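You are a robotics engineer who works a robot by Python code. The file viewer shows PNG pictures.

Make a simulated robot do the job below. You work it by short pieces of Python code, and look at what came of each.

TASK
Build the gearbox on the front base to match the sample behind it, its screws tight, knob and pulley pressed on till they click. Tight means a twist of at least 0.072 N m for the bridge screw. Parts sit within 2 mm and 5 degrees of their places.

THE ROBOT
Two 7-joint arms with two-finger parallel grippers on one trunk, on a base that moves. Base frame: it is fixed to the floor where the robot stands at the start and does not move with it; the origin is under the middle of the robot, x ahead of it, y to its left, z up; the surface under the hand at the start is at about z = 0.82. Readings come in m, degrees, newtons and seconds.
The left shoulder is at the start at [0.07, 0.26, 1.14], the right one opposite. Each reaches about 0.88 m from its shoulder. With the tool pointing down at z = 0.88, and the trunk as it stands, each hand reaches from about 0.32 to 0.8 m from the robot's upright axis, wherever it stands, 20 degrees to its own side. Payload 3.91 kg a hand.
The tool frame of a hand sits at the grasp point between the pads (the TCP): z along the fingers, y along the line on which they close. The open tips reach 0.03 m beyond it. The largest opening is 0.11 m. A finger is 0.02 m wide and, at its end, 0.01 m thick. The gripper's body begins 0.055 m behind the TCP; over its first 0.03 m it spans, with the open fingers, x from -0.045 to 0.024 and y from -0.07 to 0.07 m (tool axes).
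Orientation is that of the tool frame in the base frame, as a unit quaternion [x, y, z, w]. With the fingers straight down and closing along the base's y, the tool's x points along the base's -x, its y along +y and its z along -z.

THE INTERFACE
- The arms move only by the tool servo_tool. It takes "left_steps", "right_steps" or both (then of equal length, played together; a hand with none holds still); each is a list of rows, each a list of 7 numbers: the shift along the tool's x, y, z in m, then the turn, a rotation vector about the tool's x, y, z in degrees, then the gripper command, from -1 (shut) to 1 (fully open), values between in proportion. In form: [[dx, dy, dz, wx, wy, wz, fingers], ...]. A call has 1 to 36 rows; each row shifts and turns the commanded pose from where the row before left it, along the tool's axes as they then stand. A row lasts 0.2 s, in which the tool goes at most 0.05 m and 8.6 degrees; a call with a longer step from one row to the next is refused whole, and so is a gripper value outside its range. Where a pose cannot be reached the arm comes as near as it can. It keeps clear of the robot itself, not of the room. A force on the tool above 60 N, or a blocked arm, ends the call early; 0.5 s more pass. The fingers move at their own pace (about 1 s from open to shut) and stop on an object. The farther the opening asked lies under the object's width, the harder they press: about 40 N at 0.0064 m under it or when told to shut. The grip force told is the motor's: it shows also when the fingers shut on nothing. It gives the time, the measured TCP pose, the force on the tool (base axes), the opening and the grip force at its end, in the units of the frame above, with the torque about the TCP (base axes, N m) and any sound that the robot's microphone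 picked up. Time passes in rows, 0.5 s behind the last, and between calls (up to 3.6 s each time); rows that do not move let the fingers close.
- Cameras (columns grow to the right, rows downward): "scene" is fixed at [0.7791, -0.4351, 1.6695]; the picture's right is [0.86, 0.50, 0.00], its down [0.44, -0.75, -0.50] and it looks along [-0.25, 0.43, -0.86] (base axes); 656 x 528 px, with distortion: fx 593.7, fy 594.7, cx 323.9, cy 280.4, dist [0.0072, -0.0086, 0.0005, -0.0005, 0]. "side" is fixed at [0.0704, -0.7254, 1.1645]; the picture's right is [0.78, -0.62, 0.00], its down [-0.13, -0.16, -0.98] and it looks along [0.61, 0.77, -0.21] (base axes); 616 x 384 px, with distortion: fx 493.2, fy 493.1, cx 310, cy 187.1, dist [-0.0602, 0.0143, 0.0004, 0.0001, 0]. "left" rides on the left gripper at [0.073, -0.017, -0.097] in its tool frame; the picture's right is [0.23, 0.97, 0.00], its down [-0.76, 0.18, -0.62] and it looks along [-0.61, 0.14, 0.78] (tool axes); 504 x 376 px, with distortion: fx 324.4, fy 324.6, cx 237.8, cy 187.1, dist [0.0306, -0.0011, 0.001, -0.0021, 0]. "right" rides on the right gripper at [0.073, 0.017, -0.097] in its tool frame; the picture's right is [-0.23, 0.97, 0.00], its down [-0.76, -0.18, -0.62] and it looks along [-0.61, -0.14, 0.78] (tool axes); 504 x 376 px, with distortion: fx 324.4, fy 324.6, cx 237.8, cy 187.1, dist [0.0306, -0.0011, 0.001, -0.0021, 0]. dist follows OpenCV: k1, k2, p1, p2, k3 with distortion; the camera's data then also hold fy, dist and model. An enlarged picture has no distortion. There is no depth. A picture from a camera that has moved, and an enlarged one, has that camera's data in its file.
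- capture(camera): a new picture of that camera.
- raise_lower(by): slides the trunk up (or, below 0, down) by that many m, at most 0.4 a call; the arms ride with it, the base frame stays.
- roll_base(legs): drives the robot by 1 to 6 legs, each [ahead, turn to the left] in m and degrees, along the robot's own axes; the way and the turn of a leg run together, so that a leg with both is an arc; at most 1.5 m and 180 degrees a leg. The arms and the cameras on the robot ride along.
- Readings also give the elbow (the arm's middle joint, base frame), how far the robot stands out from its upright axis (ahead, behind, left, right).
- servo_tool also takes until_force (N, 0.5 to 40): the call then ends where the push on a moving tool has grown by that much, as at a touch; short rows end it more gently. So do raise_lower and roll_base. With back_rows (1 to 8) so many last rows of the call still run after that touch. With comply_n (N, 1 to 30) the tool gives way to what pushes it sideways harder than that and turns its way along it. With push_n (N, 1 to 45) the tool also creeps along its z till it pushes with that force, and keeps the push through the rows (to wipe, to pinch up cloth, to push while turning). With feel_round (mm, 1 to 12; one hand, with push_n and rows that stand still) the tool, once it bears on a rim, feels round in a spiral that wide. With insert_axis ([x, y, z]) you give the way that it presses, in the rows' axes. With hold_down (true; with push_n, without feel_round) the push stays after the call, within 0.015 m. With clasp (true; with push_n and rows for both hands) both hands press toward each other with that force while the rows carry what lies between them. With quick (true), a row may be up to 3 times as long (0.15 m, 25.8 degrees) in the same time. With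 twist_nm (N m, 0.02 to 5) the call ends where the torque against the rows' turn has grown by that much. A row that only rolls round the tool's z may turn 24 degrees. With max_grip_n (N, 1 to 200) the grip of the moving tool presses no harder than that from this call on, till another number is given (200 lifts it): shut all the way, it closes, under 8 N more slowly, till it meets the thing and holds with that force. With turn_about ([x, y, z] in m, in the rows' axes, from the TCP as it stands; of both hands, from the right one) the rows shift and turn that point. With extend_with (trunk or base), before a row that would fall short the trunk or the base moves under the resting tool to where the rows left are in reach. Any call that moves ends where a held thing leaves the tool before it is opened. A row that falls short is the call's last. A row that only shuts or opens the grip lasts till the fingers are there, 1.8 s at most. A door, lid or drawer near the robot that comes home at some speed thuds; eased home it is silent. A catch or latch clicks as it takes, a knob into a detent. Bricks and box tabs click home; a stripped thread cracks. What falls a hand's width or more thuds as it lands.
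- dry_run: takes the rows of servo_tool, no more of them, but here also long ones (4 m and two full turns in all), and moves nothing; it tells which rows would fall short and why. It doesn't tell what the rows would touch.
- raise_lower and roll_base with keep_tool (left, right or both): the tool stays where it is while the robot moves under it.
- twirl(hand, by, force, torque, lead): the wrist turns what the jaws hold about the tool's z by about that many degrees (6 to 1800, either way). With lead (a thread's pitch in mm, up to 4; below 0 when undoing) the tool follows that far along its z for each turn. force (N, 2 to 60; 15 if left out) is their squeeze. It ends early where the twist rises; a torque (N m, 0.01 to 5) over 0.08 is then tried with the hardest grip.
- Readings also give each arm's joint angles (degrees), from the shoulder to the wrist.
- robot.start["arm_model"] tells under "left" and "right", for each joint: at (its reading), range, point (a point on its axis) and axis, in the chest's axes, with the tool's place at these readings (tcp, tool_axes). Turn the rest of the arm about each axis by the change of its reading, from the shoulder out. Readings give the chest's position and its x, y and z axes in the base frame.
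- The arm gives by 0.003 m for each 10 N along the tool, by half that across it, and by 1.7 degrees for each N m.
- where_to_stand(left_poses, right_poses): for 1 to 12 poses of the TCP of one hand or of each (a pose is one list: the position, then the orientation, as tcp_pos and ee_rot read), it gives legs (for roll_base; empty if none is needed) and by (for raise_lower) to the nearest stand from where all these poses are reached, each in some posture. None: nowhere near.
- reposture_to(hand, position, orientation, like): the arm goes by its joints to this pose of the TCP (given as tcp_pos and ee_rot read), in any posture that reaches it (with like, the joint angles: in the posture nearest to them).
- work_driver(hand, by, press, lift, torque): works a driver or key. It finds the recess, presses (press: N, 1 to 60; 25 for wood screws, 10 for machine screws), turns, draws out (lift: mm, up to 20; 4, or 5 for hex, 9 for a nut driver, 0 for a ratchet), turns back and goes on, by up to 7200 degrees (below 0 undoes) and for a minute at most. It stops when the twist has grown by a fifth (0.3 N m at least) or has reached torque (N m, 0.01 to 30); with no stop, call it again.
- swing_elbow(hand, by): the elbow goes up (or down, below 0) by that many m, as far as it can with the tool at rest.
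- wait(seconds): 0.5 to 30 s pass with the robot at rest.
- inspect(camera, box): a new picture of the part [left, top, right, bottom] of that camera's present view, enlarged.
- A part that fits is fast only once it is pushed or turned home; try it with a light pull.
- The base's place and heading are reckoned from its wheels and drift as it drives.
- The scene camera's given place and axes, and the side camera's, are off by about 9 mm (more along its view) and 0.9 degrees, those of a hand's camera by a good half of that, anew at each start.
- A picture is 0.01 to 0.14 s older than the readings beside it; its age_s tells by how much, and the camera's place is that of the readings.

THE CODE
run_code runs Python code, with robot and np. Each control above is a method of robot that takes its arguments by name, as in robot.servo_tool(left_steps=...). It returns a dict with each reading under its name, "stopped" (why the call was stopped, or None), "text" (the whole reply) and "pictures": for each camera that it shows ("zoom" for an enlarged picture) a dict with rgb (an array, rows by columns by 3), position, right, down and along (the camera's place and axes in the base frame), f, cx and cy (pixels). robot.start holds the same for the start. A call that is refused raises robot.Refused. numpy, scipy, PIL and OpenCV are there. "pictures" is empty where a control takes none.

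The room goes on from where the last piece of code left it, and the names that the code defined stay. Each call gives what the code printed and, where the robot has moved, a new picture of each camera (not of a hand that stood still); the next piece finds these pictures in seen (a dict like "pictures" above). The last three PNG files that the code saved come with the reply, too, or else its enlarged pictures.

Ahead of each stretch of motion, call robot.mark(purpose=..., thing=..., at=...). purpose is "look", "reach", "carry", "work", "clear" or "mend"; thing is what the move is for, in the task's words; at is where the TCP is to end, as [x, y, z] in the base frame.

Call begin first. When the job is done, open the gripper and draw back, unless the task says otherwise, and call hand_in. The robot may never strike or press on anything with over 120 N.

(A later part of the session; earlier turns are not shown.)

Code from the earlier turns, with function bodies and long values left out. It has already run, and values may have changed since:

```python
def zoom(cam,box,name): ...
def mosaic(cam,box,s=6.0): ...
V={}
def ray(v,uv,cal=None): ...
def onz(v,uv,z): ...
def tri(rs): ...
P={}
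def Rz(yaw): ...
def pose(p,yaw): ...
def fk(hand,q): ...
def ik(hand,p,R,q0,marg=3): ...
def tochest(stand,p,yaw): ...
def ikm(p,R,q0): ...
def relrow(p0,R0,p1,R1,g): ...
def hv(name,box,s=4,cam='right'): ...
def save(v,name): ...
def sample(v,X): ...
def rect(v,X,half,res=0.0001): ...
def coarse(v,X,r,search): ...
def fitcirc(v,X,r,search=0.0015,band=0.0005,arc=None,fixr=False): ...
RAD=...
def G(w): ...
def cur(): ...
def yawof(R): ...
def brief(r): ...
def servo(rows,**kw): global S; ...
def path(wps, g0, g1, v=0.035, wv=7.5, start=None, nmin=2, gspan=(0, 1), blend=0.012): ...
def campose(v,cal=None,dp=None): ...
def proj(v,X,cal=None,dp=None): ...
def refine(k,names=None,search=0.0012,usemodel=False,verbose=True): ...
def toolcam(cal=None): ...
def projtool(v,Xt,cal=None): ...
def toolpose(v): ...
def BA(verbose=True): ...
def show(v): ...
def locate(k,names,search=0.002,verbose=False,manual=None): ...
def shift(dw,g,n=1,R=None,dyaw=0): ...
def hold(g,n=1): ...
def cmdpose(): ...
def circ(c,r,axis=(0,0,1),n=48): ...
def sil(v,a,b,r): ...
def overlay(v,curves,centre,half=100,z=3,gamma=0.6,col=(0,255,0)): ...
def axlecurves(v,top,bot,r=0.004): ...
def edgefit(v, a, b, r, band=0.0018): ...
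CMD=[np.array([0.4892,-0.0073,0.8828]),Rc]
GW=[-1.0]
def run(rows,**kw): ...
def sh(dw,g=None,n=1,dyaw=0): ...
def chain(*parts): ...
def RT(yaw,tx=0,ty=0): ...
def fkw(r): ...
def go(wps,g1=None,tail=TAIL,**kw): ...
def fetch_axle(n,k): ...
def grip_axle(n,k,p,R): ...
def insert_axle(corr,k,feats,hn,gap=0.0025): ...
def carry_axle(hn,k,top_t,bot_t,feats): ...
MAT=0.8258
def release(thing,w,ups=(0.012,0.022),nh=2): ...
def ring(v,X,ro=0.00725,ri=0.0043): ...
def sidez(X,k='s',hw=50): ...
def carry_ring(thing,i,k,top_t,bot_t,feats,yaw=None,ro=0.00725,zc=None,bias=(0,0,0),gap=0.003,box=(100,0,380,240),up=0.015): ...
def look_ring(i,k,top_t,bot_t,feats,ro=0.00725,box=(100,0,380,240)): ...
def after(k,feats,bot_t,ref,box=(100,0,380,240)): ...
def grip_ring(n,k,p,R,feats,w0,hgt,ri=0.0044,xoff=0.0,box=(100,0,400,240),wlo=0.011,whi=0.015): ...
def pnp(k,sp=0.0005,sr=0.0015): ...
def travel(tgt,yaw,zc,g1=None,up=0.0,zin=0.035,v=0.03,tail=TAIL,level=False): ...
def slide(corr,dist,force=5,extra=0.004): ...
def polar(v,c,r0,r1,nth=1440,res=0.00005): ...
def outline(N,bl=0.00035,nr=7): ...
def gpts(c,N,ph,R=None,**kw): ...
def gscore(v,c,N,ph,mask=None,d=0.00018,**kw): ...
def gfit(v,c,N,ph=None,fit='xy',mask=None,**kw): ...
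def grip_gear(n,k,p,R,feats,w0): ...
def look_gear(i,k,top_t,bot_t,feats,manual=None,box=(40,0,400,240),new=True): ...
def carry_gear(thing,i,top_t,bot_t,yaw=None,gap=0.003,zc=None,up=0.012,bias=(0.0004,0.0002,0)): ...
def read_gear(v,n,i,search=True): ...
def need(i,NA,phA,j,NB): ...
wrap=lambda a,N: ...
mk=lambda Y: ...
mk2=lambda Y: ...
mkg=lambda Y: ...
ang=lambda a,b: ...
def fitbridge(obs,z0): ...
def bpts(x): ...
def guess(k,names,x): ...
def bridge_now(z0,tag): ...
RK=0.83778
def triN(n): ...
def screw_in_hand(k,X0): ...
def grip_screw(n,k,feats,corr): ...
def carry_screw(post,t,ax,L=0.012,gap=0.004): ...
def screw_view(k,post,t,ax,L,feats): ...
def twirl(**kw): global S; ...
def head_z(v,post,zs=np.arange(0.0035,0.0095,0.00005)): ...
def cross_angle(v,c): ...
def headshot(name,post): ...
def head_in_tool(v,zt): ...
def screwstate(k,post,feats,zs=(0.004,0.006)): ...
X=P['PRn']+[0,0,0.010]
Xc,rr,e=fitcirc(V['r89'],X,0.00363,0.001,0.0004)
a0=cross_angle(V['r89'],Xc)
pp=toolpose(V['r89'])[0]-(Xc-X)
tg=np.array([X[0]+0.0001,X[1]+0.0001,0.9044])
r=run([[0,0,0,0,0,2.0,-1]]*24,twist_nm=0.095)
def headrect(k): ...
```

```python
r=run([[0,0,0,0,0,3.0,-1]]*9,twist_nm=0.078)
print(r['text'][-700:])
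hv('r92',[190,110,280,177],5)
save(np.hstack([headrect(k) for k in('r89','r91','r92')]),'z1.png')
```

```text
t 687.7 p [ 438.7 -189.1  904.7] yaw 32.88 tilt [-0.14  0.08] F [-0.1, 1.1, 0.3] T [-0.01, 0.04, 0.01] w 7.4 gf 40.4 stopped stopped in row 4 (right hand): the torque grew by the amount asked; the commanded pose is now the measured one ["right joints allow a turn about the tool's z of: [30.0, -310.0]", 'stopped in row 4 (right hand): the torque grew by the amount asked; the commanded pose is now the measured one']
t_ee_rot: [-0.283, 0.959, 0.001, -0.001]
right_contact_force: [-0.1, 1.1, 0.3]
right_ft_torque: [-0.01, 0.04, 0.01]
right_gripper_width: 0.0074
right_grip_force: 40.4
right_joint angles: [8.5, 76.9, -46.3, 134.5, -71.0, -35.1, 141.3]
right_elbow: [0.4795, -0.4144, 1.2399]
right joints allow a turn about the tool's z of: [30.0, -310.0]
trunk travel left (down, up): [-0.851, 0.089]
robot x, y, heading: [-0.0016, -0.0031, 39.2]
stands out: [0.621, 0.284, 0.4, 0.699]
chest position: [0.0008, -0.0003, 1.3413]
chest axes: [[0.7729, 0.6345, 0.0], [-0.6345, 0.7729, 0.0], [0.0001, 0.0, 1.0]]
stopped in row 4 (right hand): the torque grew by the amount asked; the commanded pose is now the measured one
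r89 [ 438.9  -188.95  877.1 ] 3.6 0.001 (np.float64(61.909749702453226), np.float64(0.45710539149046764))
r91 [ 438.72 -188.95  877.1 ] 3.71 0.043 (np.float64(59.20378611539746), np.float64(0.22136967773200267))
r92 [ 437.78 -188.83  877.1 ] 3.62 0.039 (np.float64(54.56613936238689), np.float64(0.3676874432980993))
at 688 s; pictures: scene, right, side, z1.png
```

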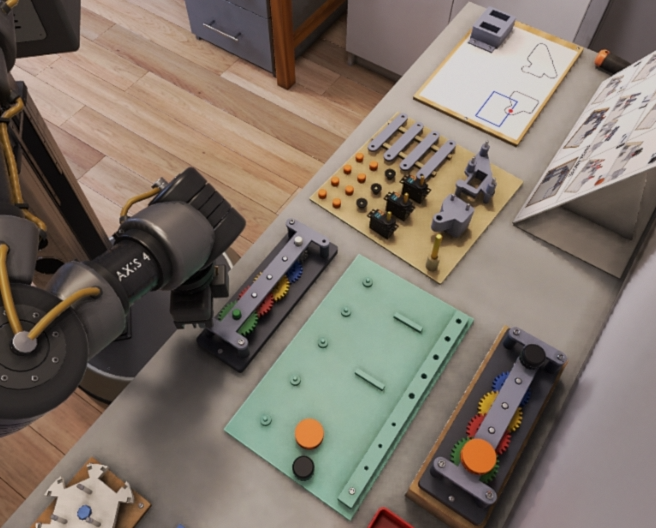

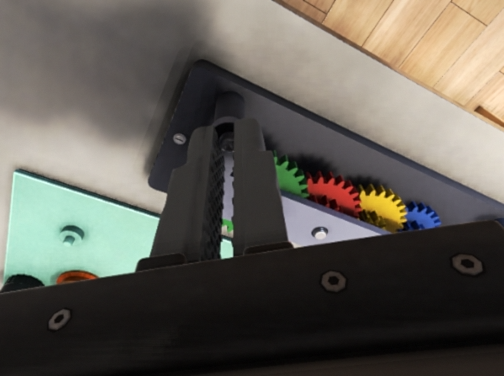

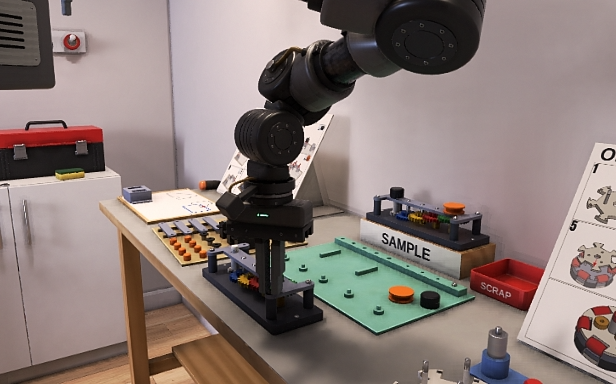

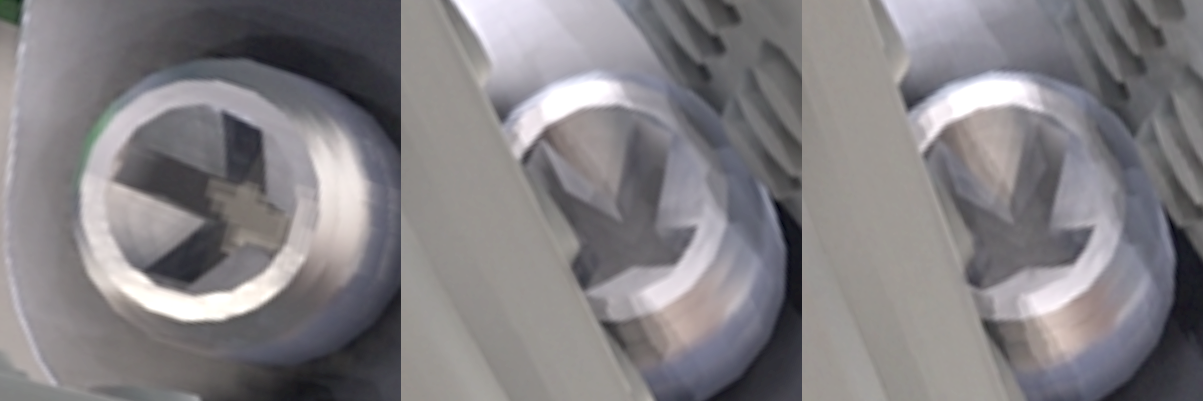

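```python
CMD[1]=cur()[1]; CMD[0]=np.array([0.4386,-0.1890,0.9047]); GW[0]=-1
release('bridge screw',0.016,(0.008,0.018))
x,y=P['S4'][:2]
robot.mark(purpose='reach',thing='bridge screw',at=[float(x),float(y),0.868])
run(travel([x,y+0.0003,RK+0.036],84.3,0.935,G(0.018),zin=0.035,level=True))
hv('r93',[130,0,330,240],5); p,R=locate('r93',['S4'])
print(np.round((P['S4']-p)*1000,2),CMD[0])
```

```text
t 689.2 p [ 436.8 -188.5  930.3] yaw 32.99 tilt [-0.11 -0.03] F [0.1, 1.1, -0.3] T [0.0, 0.0, 0.0] w 16.7 gf 0.2 stopped None ["right joints allow a turn about the tool's z of: [20.0, -320.0]"]
t 693.9 p [ 732.2 -295.8  873.7] yaw 84.25 tilt [ 0.07 -0.25] F [-0.1, 0.4, -0.4] T [0.03, -0.03, 0.0] w 17.2 gf 0.1 stopped None ["right joints allow a turn about the tool's z of: [160.0, -210.0]"]
r93 {'S4': 0.1}
tool [ 733.23 -294.61  873.22] yaw 84.10 tilt [ 0.01 -0.23] reading [ 732.2 -295.8  873.7]
[ -0.11  -0.7  -31.43] [ 0.73312191 -0.29500994  0.87378   ]
at 694 s; pictures: scene, right, side, 1404_zoom.png, 1405_zoom.png, 1406_zoom.png
```

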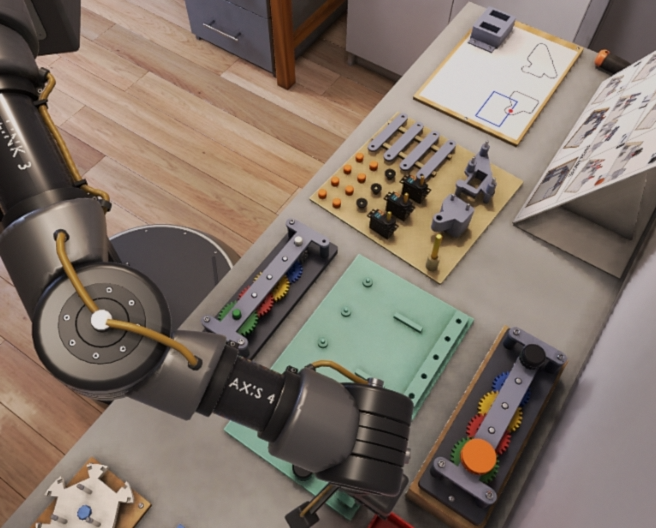

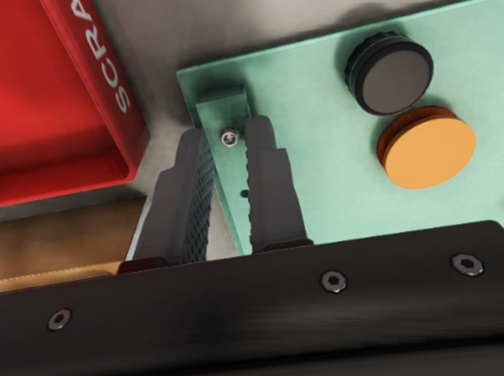

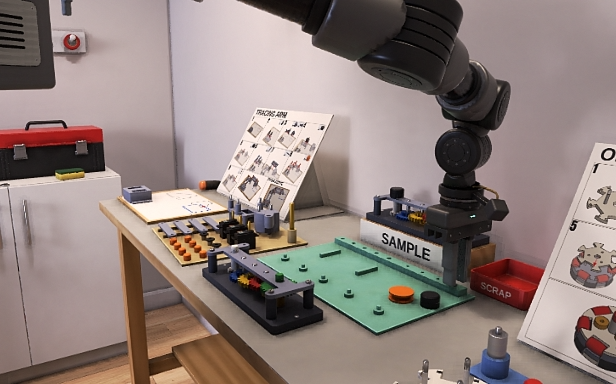

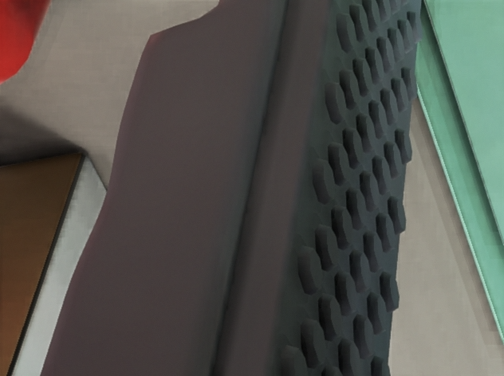

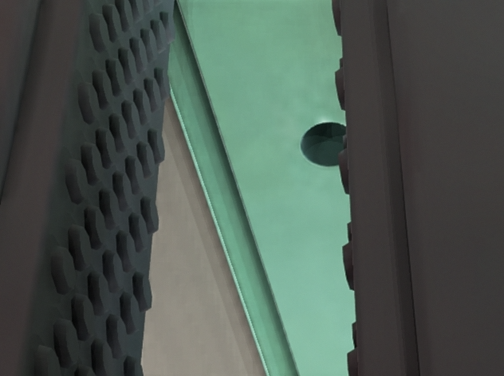

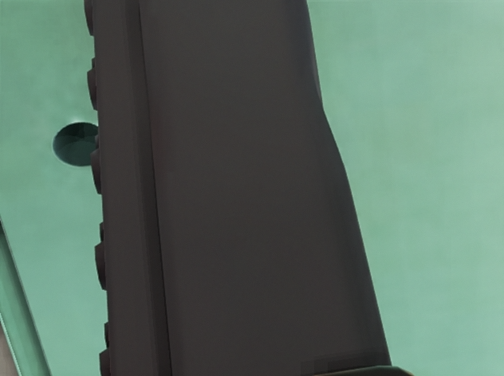

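```python
hv('r93k',[330,20,490,200],5)
run(sh([-0.0002,-0.0005,-0.0035],G(0.016),2)+sh([0,0,-0.005],G(0.016),7),until_force=2.5)
hv('r94',[170,100,290,190],5); p,R=locate('r94',['S4'])
e=P['S4']-p; print(np.round(e*1000,2),CMD[0])
assert abs(p[2]-0.8679)<0.001 and np.linalg.norm(e[:2])<0.0013
CMD[0][2]=0.8679
run(sh([0.6*e[0],0.6*e[1],0.0002],G(0.012))+hold(-1,2))
hv('r95',[170,100,290,190],5); p,R=locate('r95',['S4']); t=screw_in_hand('r95',P['S4']); ax=R.inv().apply([0,0,-1]); CMD[0]=(CMD[0]+p)/2
print(t,ax)
```

```text
t 696.0 p [ 731.2 -295.4  868.1] yaw 84.25 tilt [ 0.07 -0.25] F [1.0, 0.0, -0.2] T [0.01, 0.02, 0.0] w 15.6 gf 0.1 stopped stopped in row 8 (right hand): the force on the tool changed by as much as was asked; the commanded pose now lies on the row's line, as far along as the tool got ["right joints allow a turn about the tool's z of: [160.0, -210.0]", "stopped in row 8 (right hand): the force on the tool changed by as much as was asked; the commanded pose now lies on the row's line, as far along as the tool got"]
r94 {'S4': 0.1}
tool [ 732.81 -296.21  868.36] yaw 84.21 tilt [-0.   -0.29] reading [ 731.2 -295.4  868.1]
[  0.31   0.9  -26.57] [ 0.73292191 -0.29550994  0.8681    ]
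t 696.8 p [ 731.8 -296.   868.9] yaw 84.25 tilt [-0.09 -0.24] F [0.2, 0.1, 0.3] T [0.0, -0.03, -0.01] w 7.8 gf 39.9 stopped None ["right joints allow a turn about the tool's z of: [160.0, -210.0]"]
r95 {'S4': 0.1}
tool [ 733.05 -295.37  867.84] yaw 84.11 tilt [-0.05 -0.12] reading [ 731.8 -296.   868.9]
head top in tool [-0.12 -0.07 26.05] 3.61 0.018
[-1.21028808e-04 -7.08750183e-05  2.60518132e-02] [-2.09253089e-03 -6.07662014e-04  9.99997626e-01]
at 697 s; pictures: scene, right, side, 1421_zoom.png, 1422_zoom.png, 1423_zoom.png
```

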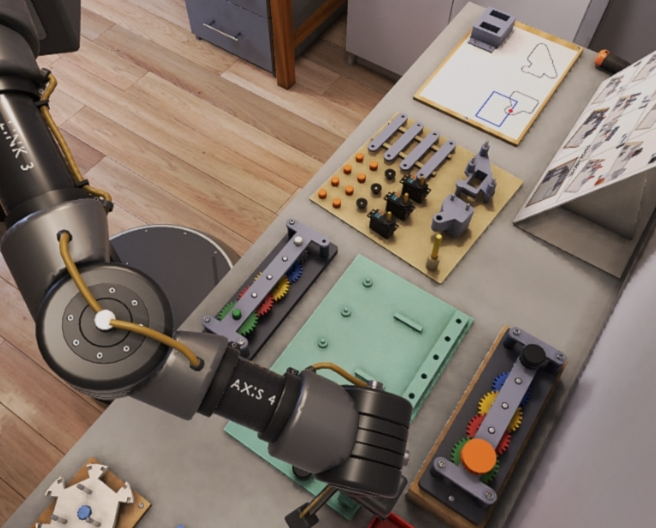

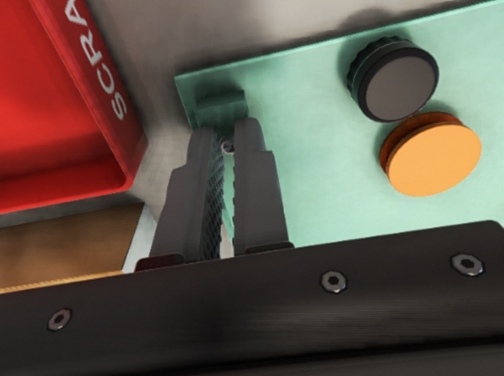

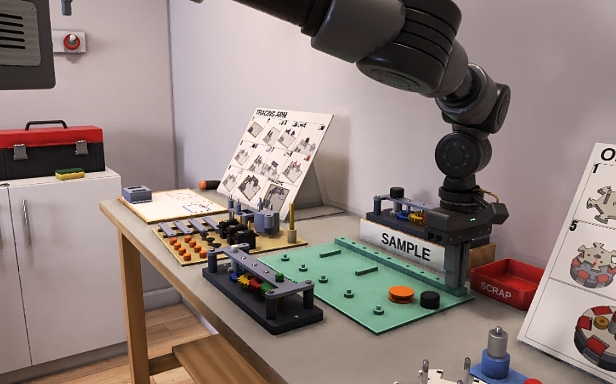

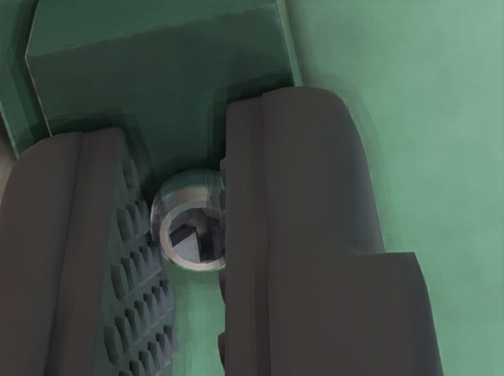

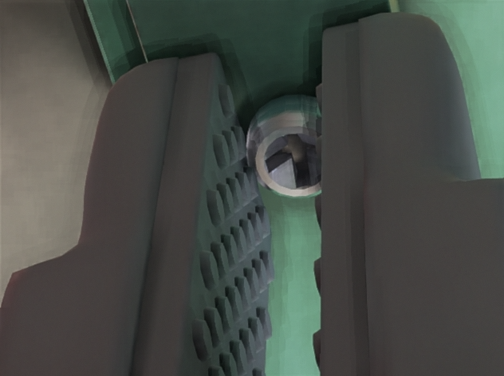

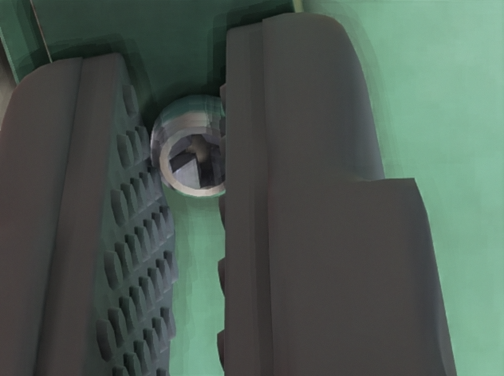

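```python
V['sc96']=mosaic('scene',[270,205,345,270],6)
X,rr,e=fitcirc(V['sc96'],P['QLf'],0.003,0.0015); print(np.round((X-P['QLf'])*1000,2),round(rr*1000,2),round(e,3),'hole-post',np.round((X-P['PLf'])*1000,2)); P['QLf']=X
t=t+[0.0001,0,0.00025]
carry_screw('Lf',t,ax,L=0.0105)
P['kLn']=P['PLn']+[0,0,0.010]; RAD['kLn']=0.00363; P['kRn']=P['PRn']+[0,0,0.010]; RAD['kRn']=0.00363
hv('r96',[170,60,420,200],5); sidez(P['QLf']+[0,0,0.01])
p,R,e=screw_view('r96','Lf',t,ax,0.010,['QLf','kLn'])
```

```text
[ 0.22 -0.06  0.  ] 2.96 0.027 hole-post [-0.78 -0.28  5.99]
t 701.9 p [522.   15.  918.2] yaw 84.25 tilt [ 0.07 -0.25] F [-0.1, -0.3, -1.0] T [0.02, 0.02, -0.02] w 7.8 gf 40.2 stopped None ["right joints allow a turn about the tool's z of: [60.0, -280.0]"]
r96 {'QLf': 0.3, 'kLn': 0.1}
tool [522.47  16.03 917.53] yaw 84.21 tilt [-0.03 -0.21] reading [522.   15.  918.2]
head top in tool [-0.41 -0.2  26.3 ] 3.71 0.036
cmd [523.78  15.65 917.86] tip-post [-1.07  0.61  4.17] side lateral [-0.2  0. ]
at 702 s; pictures: scene, right, side, z1.png
```

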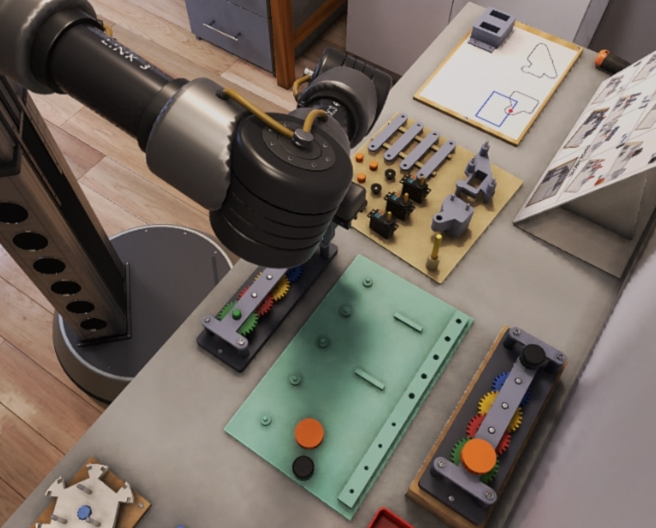

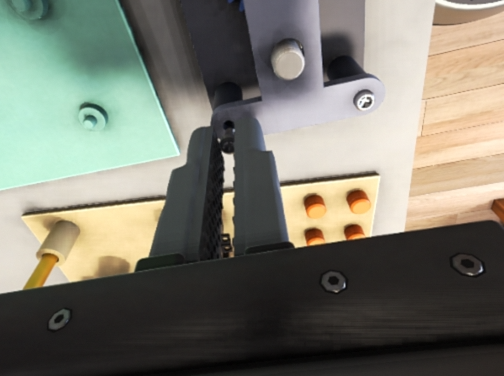

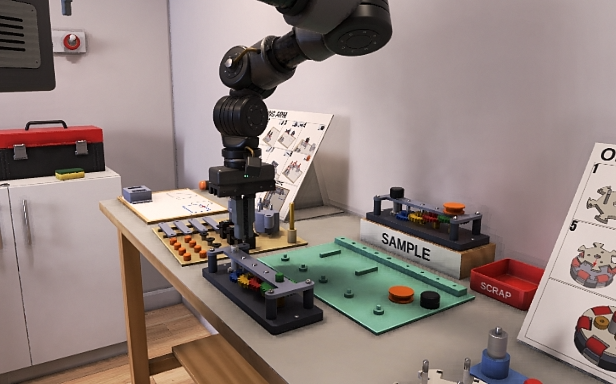

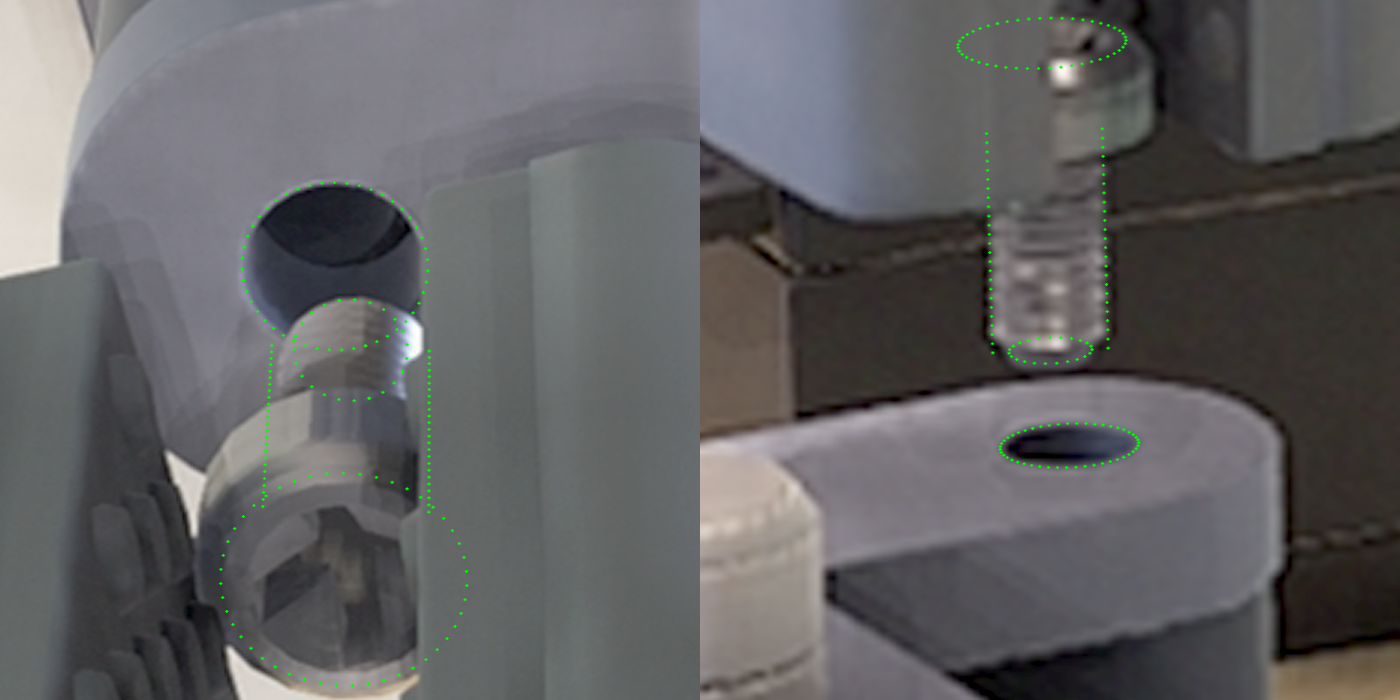

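```python
run(sh([0.0003,-0.0008,-0.0035],-1,2)+sh([0,0,-0.005],-1,3)+sh([0.0001,0,-0.007],-1,7),until_force=3)
hv('r97',[170,60,420,200],5); sidez(P['QLf']+[0,0,0.01])
p,R,e=screw_view('r97','Lf',t,ax,0.010,['kLn'])
```

```text
t 704.0 p [523.5  13.3 907. ] yaw 84.25 tilt [ 0.07 -0.25] F [-0.5, -0.6, 0.3] T [0.03, 0.0, 0.0] w 7.8 gf 39.4 stopped stopped in row 8 (right hand): the force on the tool changed by as much as was asked; the commanded pose now lies on the row's line, as far along as the tool got ["right joints allow a turn about the tool's z of: [60.0, -280.0]", "stopped in row 8 (right hand): the force on the tool changed by as much as was asked; the commanded pose now lies on the row's line, as far along as the tool got"]
r97 {'kLn': 0.1}
tool [523.33  14.87 906.89] yaw 84.13 tilt [-0.14 -0.25] reading [523.5  13.3 907. ]
head top in tool [-0.84 -0.13 26.3 ] 3.7 0.033
cmd [524.18  14.85 907.  ] tip-post [-0.29 -0.59 -6.47] side lateral [0.72 0.22]
at 704 s; pictures: scene, right, side, z1.png
```

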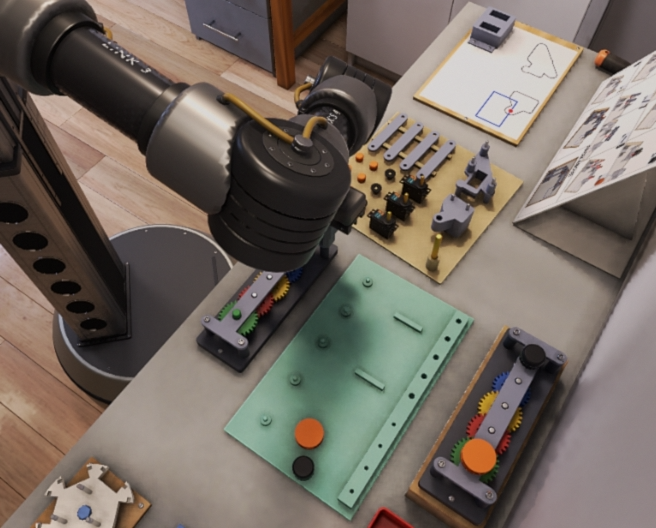

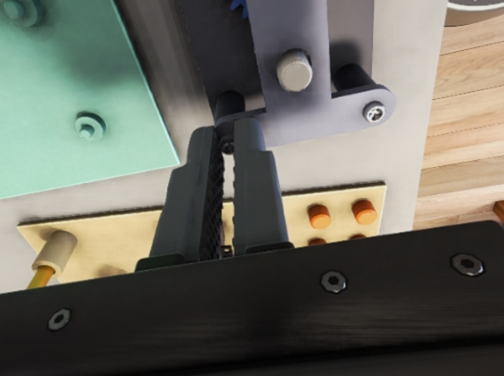

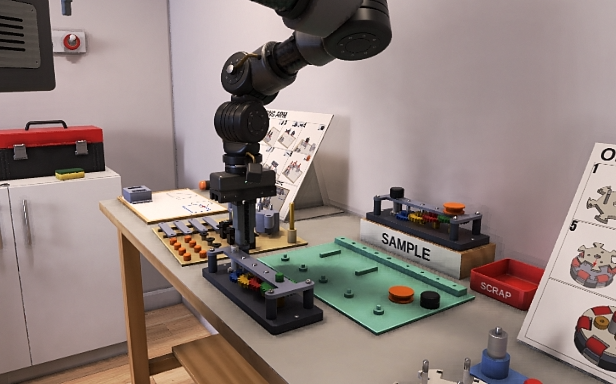

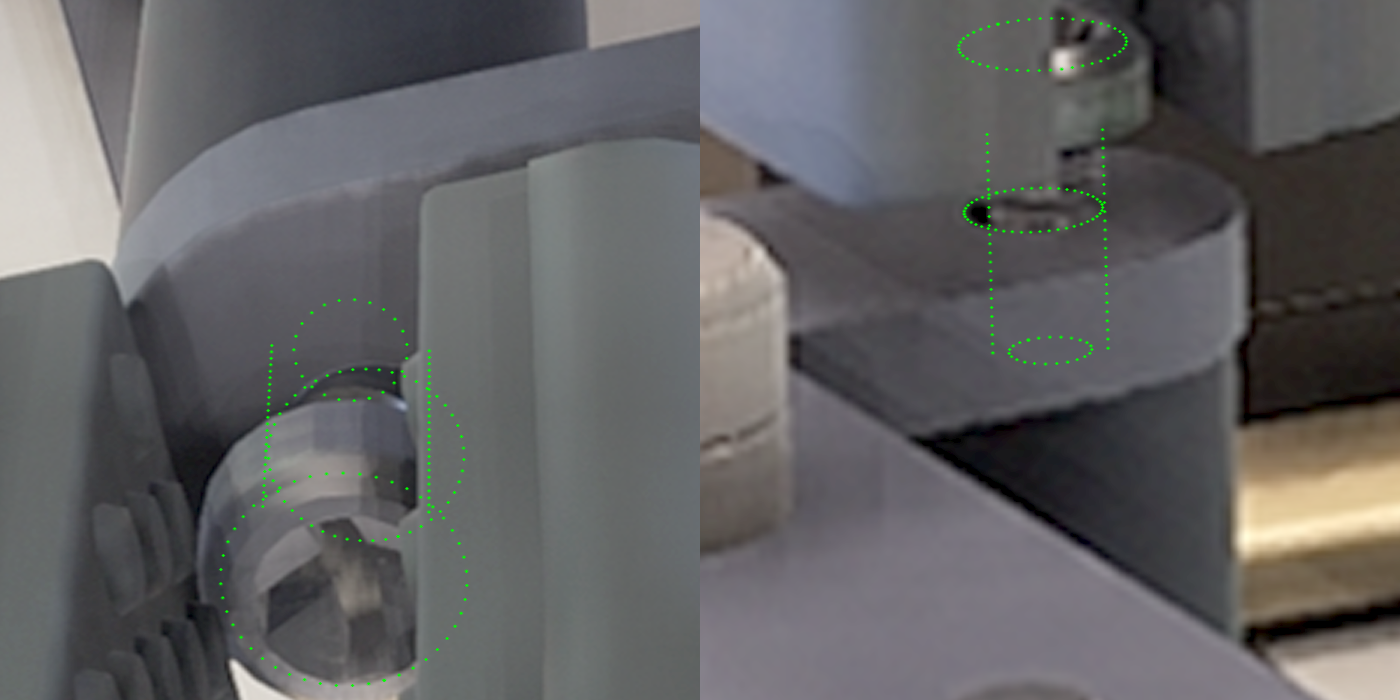

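```python
robot.mark(purpose='work',thing='bridge screw',at=[0.5236,0.0153,0.9043])
r=twirl(by=900,lead=0.45,force=40,torque=0.1)
def screwcheck(k,post,feats,box=[170,60,420,200]):
    sidez(P['Q'+post]+[0,0,0.005]); hv(k,box,5); p,R=locate(k,feats)
    z1,sc1=head_z(V['s'],post); z2,sc2=head_z(V[k],post); print('head top side/hand',z1,sc1,z2,sc2)
    c=P['P'+post]+[0,0,0.006]
    save(np.hstack([overlay(V[kk],[circ(c+[0,0,z1],0.00363),circ(c+[0,0,z1-0.004],0.0045)],c,h_,z_) for kk,h_,z_ in(('s',50,7),(k,116.7,3))]),'z1.png')
screwcheck('r98','Lf',['kLn'])
```

```text
t 757.7 p [522.4  14.2 906.3] yaw 84.00 tilt [-0.4  0.1] F [0.1, 0.2, 0.9] T [0.03, 0.01, -0.03] w 14.4 gf 0.0 stopped None ['fingers rolled: 900.0', 'strokes: 6']
{'stopped': None, 'fingers rolled': 900.0, 'strokes': 6} [59.2, 49.0, -80.3, 111.0, -83.5, -22.9, 104.4]
r98 {'kLn': 0.1}
tool [523.26  15.46 906.22] yaw 83.86 tilt [-0.5   0.09] reading [522.4  14.2 906.3]
head top side/hand 0.0059500000000000065 6.0522256 0.006300000000000007 5.986939
at 758 s; pictures: scene, right, side, z1.png
```

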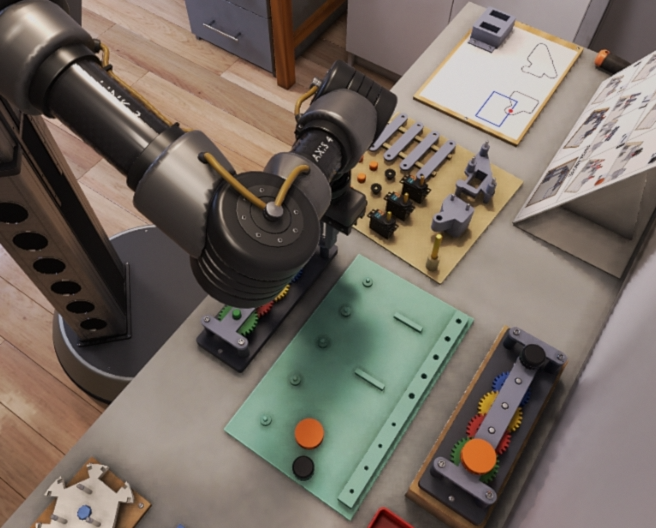

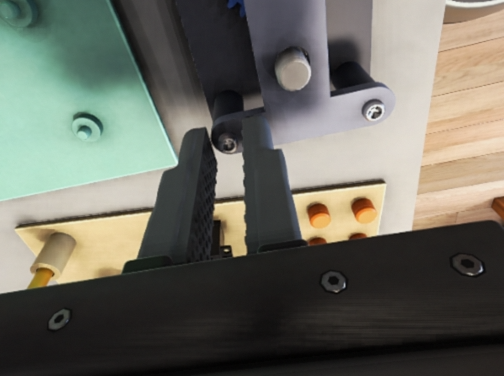

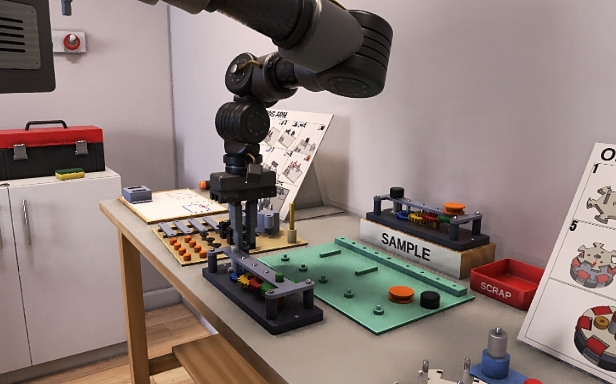

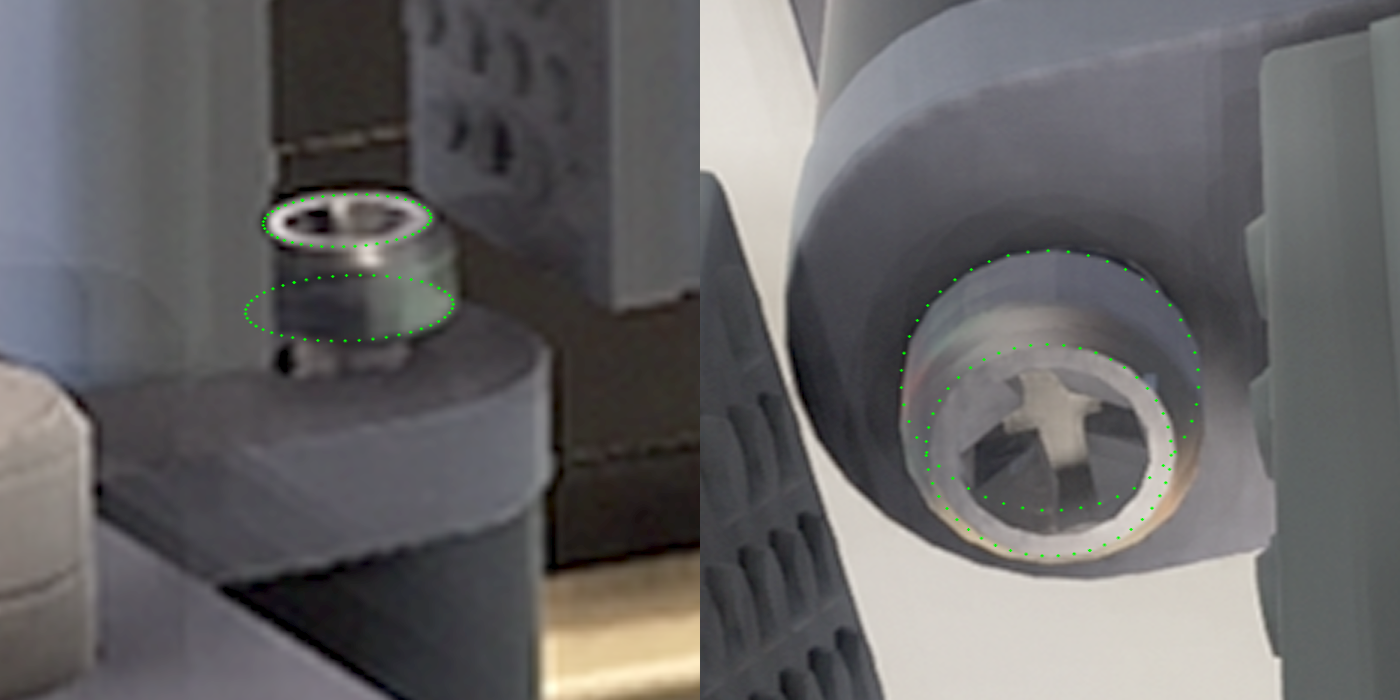

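```python
r=twirl(by=1200,lead=0.66,force=40,torque=0.1)
print([l for l in r['text'].split('\n') if 'sound' in l or 'heard' in l])
screwcheck('r99','Lf',['kLn'],[60,0,440,240])
```

```text
t 831.1 p [524.8  15.1 904.7] yaw 160.99 tilt [-1.62 -0.66] F [0.7, 0.0, -0.5] T [0.0, -0.03, -0.03] w 14.6 gf 0.0 stopped None ['fingers rolled: 998.0', 'strokes: 8']
{'stopped': None, 'fingers rolled': 998.0, 'strokes': 8} [59.4, 48.6, -80.5, 109.5, -83.7, -21.8, 26.4]
[]
r99 {}
tool [524.13  16.94 905.16] yaw 160.93 tilt [-1.38 -0.58] reading [524.8  15.1 904.7]
head top side/hand 0.008150000000000011 0.016219653 0.009200000000000015 0.577567
at 831 s; pictures: scene, right, side, z1.png
```

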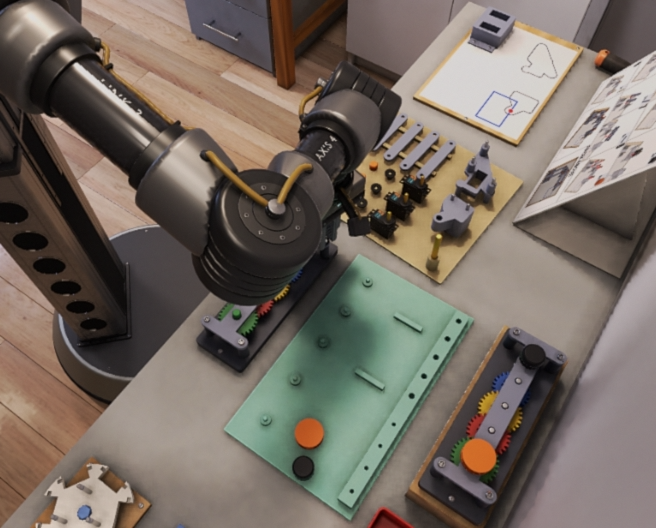

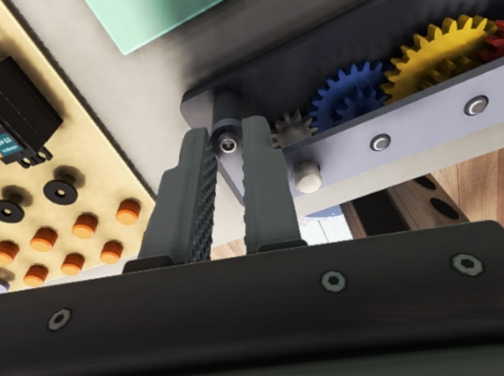

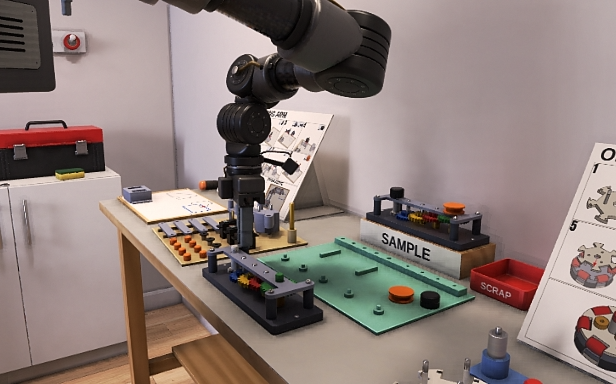

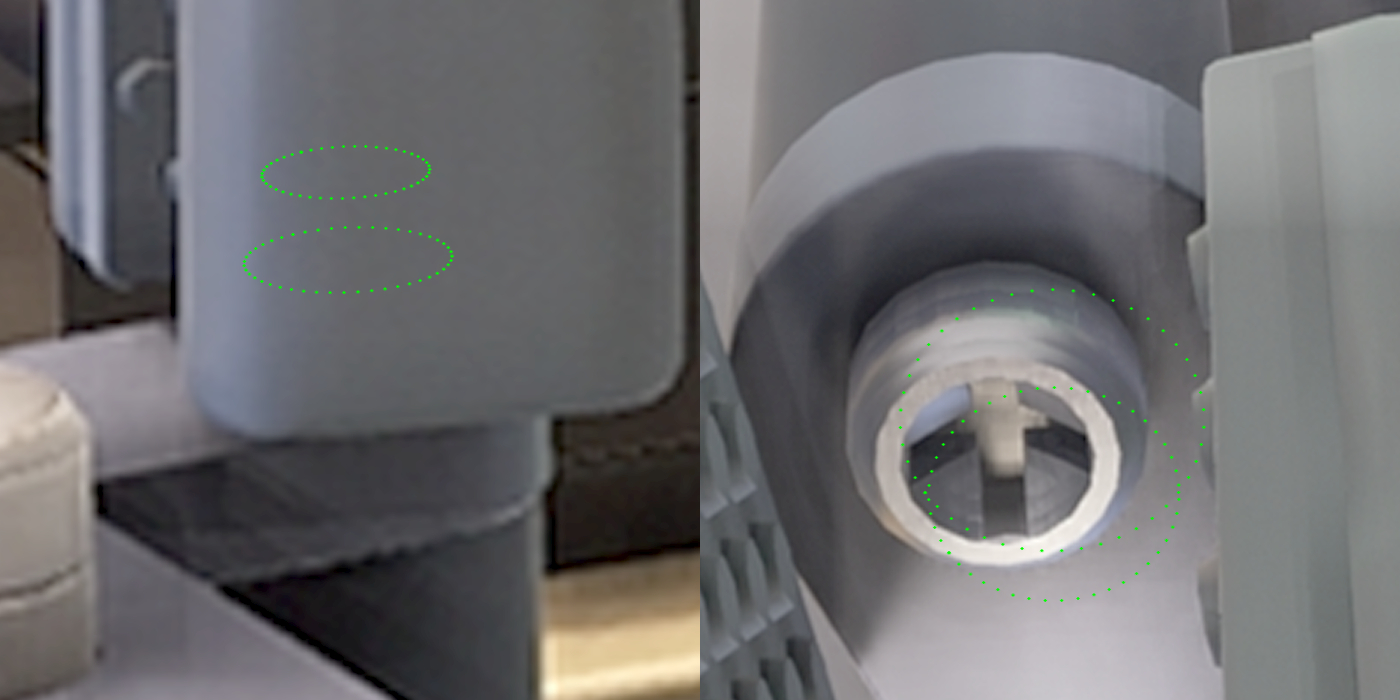

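```python
print(r['text'][-200:])
P['kLf']=P['PLf']+[0,0,0.010]; RAD['kLf']=0.00363
hv('r99',[190,80,504,210],5)
print({k:RAD.get(k) for k in('T1','T2','T3')})
p,R=locate('r99',['kLf','T2','T3'],search=0.003,verbose=True)
save(np.hstack([overlay(V['r99'],[circ(P[n],RAD[n])],P[n],100,2.5) for n in('kLf','T2','T3')]),'z1.png')
```

```text
ands out: [0.621, 0.284, 0.398, 0.596]
chest position: [0.0001, -0.0014, 1.3368]
chest axes: [[0.7729, 0.6346, -0.0001], [-0.6346, 0.7729, 0.0001], [0.0001, 0.0, 1.0]]
fingers rolled: 998.0
strokes: 8
{'T1': None, 'T2': None, 'T3': None}
r99 kLf:ok d[-0.36  2.15] r3.64 e0.001
r99 {'kLf': 0.2}
tool [524.15  15.03 904.51] yaw 160.93 tilt [-1.38 -0.6 ] reading [524.8  15.1 904.7]
Traceback (most recent call last):
  File "code123", line 6, in <module>
    save(np.hstack([overlay(V['r99'],[circ(P[n],RAD[n])],P[n],100,2.5) for n in('kLf','T2','T3')]),'z1.png')
                                                ~~~^^^
KeyError: 'T2'
at 831 s; pictures: 1481_zoom.png, 1482_zoom.png, 1483_zoom.png
```

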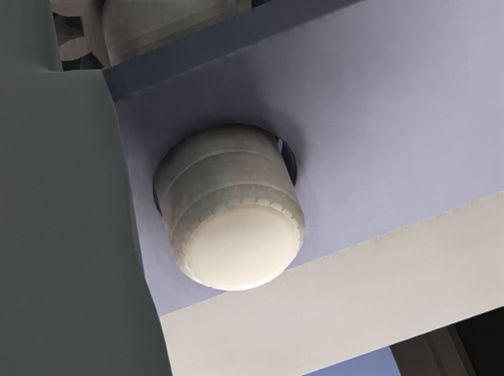

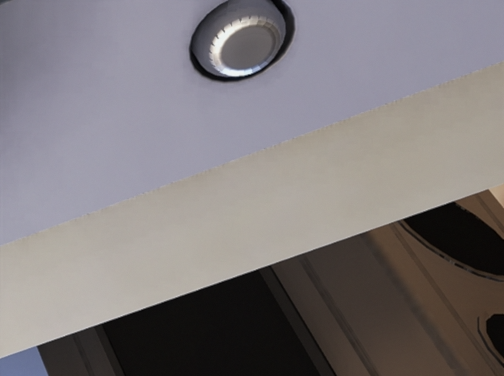

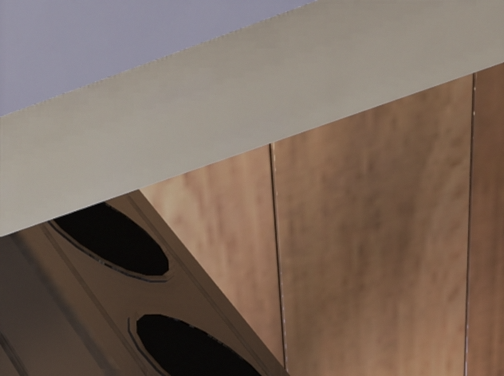

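```python
im0=headrect('r99')
CMD[0]=(p+cur()[0])/2; CMD[1]=cur()[1]; GW[0]=G(0.0146)
tg=np.array([0.5236,0.0153,0.9039])
run(go([(tg,Rz(yawof(CMD[1])))],G(0.013),tail=None)+hold(-1,2))
hv('r100',[190,110,280,177],5); p,R=locate('r100',['kLf'])
r=run([[0,0,0,0,0,3.0,-1]]*18,twist_nm=0.09)
print([l for l in r['text'].split('\n') if 'sound' in l or 'heard' in l])
hv('r101',[190,110,280,177],5); p,R=locate('r101',['kLf'])
save(np.hstack([im0]+[headrect(k) for k in('r100','r101')]),'z1.png')
```

```text
r99 [523.62  15.32 877.1 ] 3.62 0.001 (np.float64(67.60959878210194), np.float64(0.3786286828141359))
t 832.6 p [522.8  14.7 903.5] yaw 161.00 tilt [0.25 0.08] F [-1.3, -2.3, 0.8] T [-0.02, 0.03, 0.02] w 7.6 gf 40.0 stopped None ["right joints allow a turn about the tool's z of: [140.0, -200.0]"]
r100 {'kLf': 0.1}
tool [523.82  15.13 903.83] yaw 161.01 tilt [0.21 0.15] reading [522.8  14.7 903.5]
t 834.7 p [522.8  14.7 903.6] yaw 147.01 tilt [ 0.01 -0.36] F [-0.5, -1.6, 0.7] T [0.04, -0.03, -0.01] w 7.7 gf 39.7 stopped stopped in row 6 (right hand): the torque grew by the amount asked; the commanded pose is now the measured one ["right joints allow a turn about the tool's z of: [130.0, -220.0]", 'stopped in row 6 (right hand): the torque grew by the amount asked; the commanded pose is now the measured one']
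[]
r101 {'kLf': 0.1}
tool [524.01  15.06 904.41] yaw 146.88 tilt [ 0.04 -0.3 ] reading [522.8  14.7 903.6]
r100 [523.63  15.32 877.1 ] 3.61 0.033 (np.float64(45.524295408280985), np.float64(0.22581763817414335))
r101 [523.62  15.3  877.1 ] 3.62 0.019 (np.float64(56.90674011494559), np.float64(0.4075715789175824))
at 835 s; pictures: scene, right, side, z1.png
```

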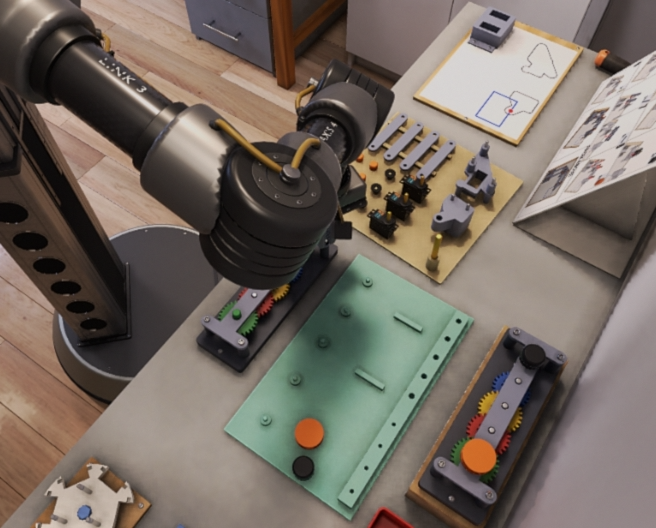

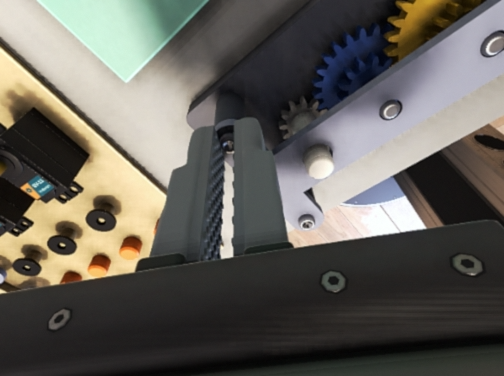

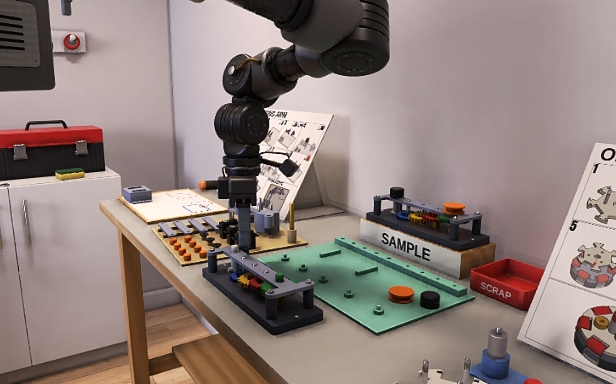

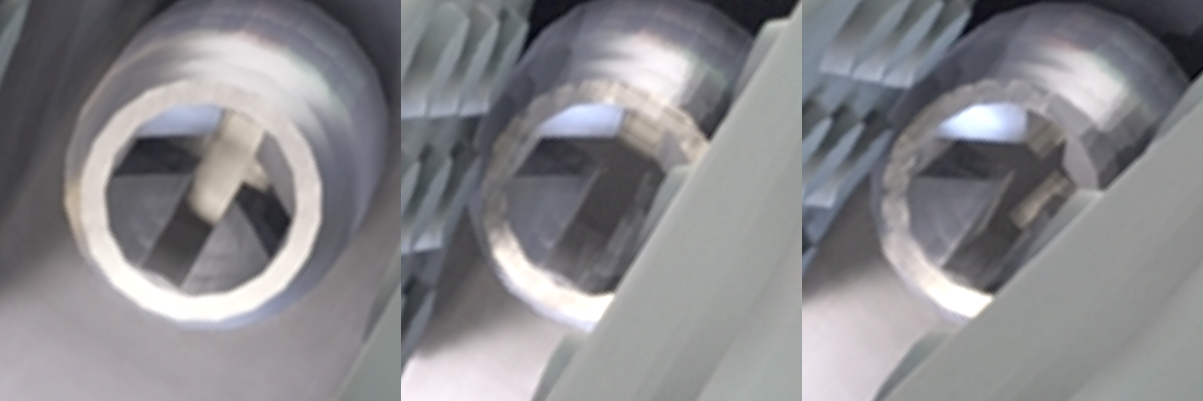

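```python
hv('r102',[200,110,360,245],5); p,R=locate('r102',['kLf','kLn'])
V['sd102']=mosaic('side',[196,232,326,338],6); V['sk102']=mosaic('side',[380,275,450,320],6); V['sck']=mosaic('scene',[280,410,335,490],6)
V['r93k']['dp']=V['r93']['dp']
for k in('r102','sd102'):
    X,rr,e=fitcirc(V[k],[P['H1'][0],P['H1'][1],0.8838],0.005,0.0012,0.0008); print(k,'white stub',np.round(X*1000,2),round(rr*1000,2),round(e,3))
X,rr,e=fitcirc(V['sd102'],[P['H5'][0],P['H5'][1],0.8838],0.005,0.0012,0.0008); print('green stub',np.round(X*1000,2),round(rr*1000,2),round(e,3))
print(RAD.get('knob'),RAD.get('pulley'))
for k in('r93k','sck','sk102'):
    for n,r0 in(('knob',0.0128),('pulley',0.02)):
        X,rr,e=fitcirc(V[k],P[n],r0,0.0012,0.001); print(k,n,np.round(X*1000,2),round(rr*1000,2),round(e,3))
kb=P['knob'].copy(); kb[2]=MAT; pb=P['pulley'].copy(); pb[2]=MAT
cur_=[circ(P['knob'],0.0128),circ(kb,0.015),circ(P['pulley'],0.02),circ(pb,0.02)]
save(np.hstack([overlay(V['r93k'],cur_,(P['knob']+P['pulley'])/2,450,0.9),overlay(V['sk102'],cur_,(P['knob']+P['pulley'])/2,202.5,2)]),'z1.png')
s1=np.array([P['H1'][0],P['H1'][1],0.8838]); s5=np.array([P['H5'][0],P['H5'][1],0.8838])
save(np.hstack([overlay(V['r102'],[circ(s1,0.005)],s1,150,2),overlay(V['sd102'],[circ(s1,0.005)],s1,60,5),overlay(V['sd102'],[circ(s5,0.005)],s5,60,5)]),'z2.png')
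```

```text
r102 {'kLf': 0.1, 'kLn': 0.1}
tool [523.92  15.18 904.14] yaw 146.86 tilt [ 0.05 -0.3 ] reading [522.8  14.7 903.6]
r102 white stub [489.24  -7.46 883.8 ] 5.44 0.07
sd102 white stub [489.75  -6.96 883.8 ] 5.59 0.084
green stub [ 473.45 -161.52  883.8 ] 4.93 0.148
None 0.02
r93k knob [ 661.64 -298.5   843.45] 12.73 0.214
r93k pulley [ 646.61 -255.16  840.03] 19.83 0.008
sck knob [ 661.69 -299.14  843.45] 12.5 0.046
sck pulley [ 645.99 -254.74  840.03] 19.93 0.002
sk102 knob [ 664.33 -297.69  843.45] 13.2 0.088
sk102 pulley [ 645.82 -254.87  840.03] 19.91 0.045
at 835 s; pictures: z1.png, z2.png
```

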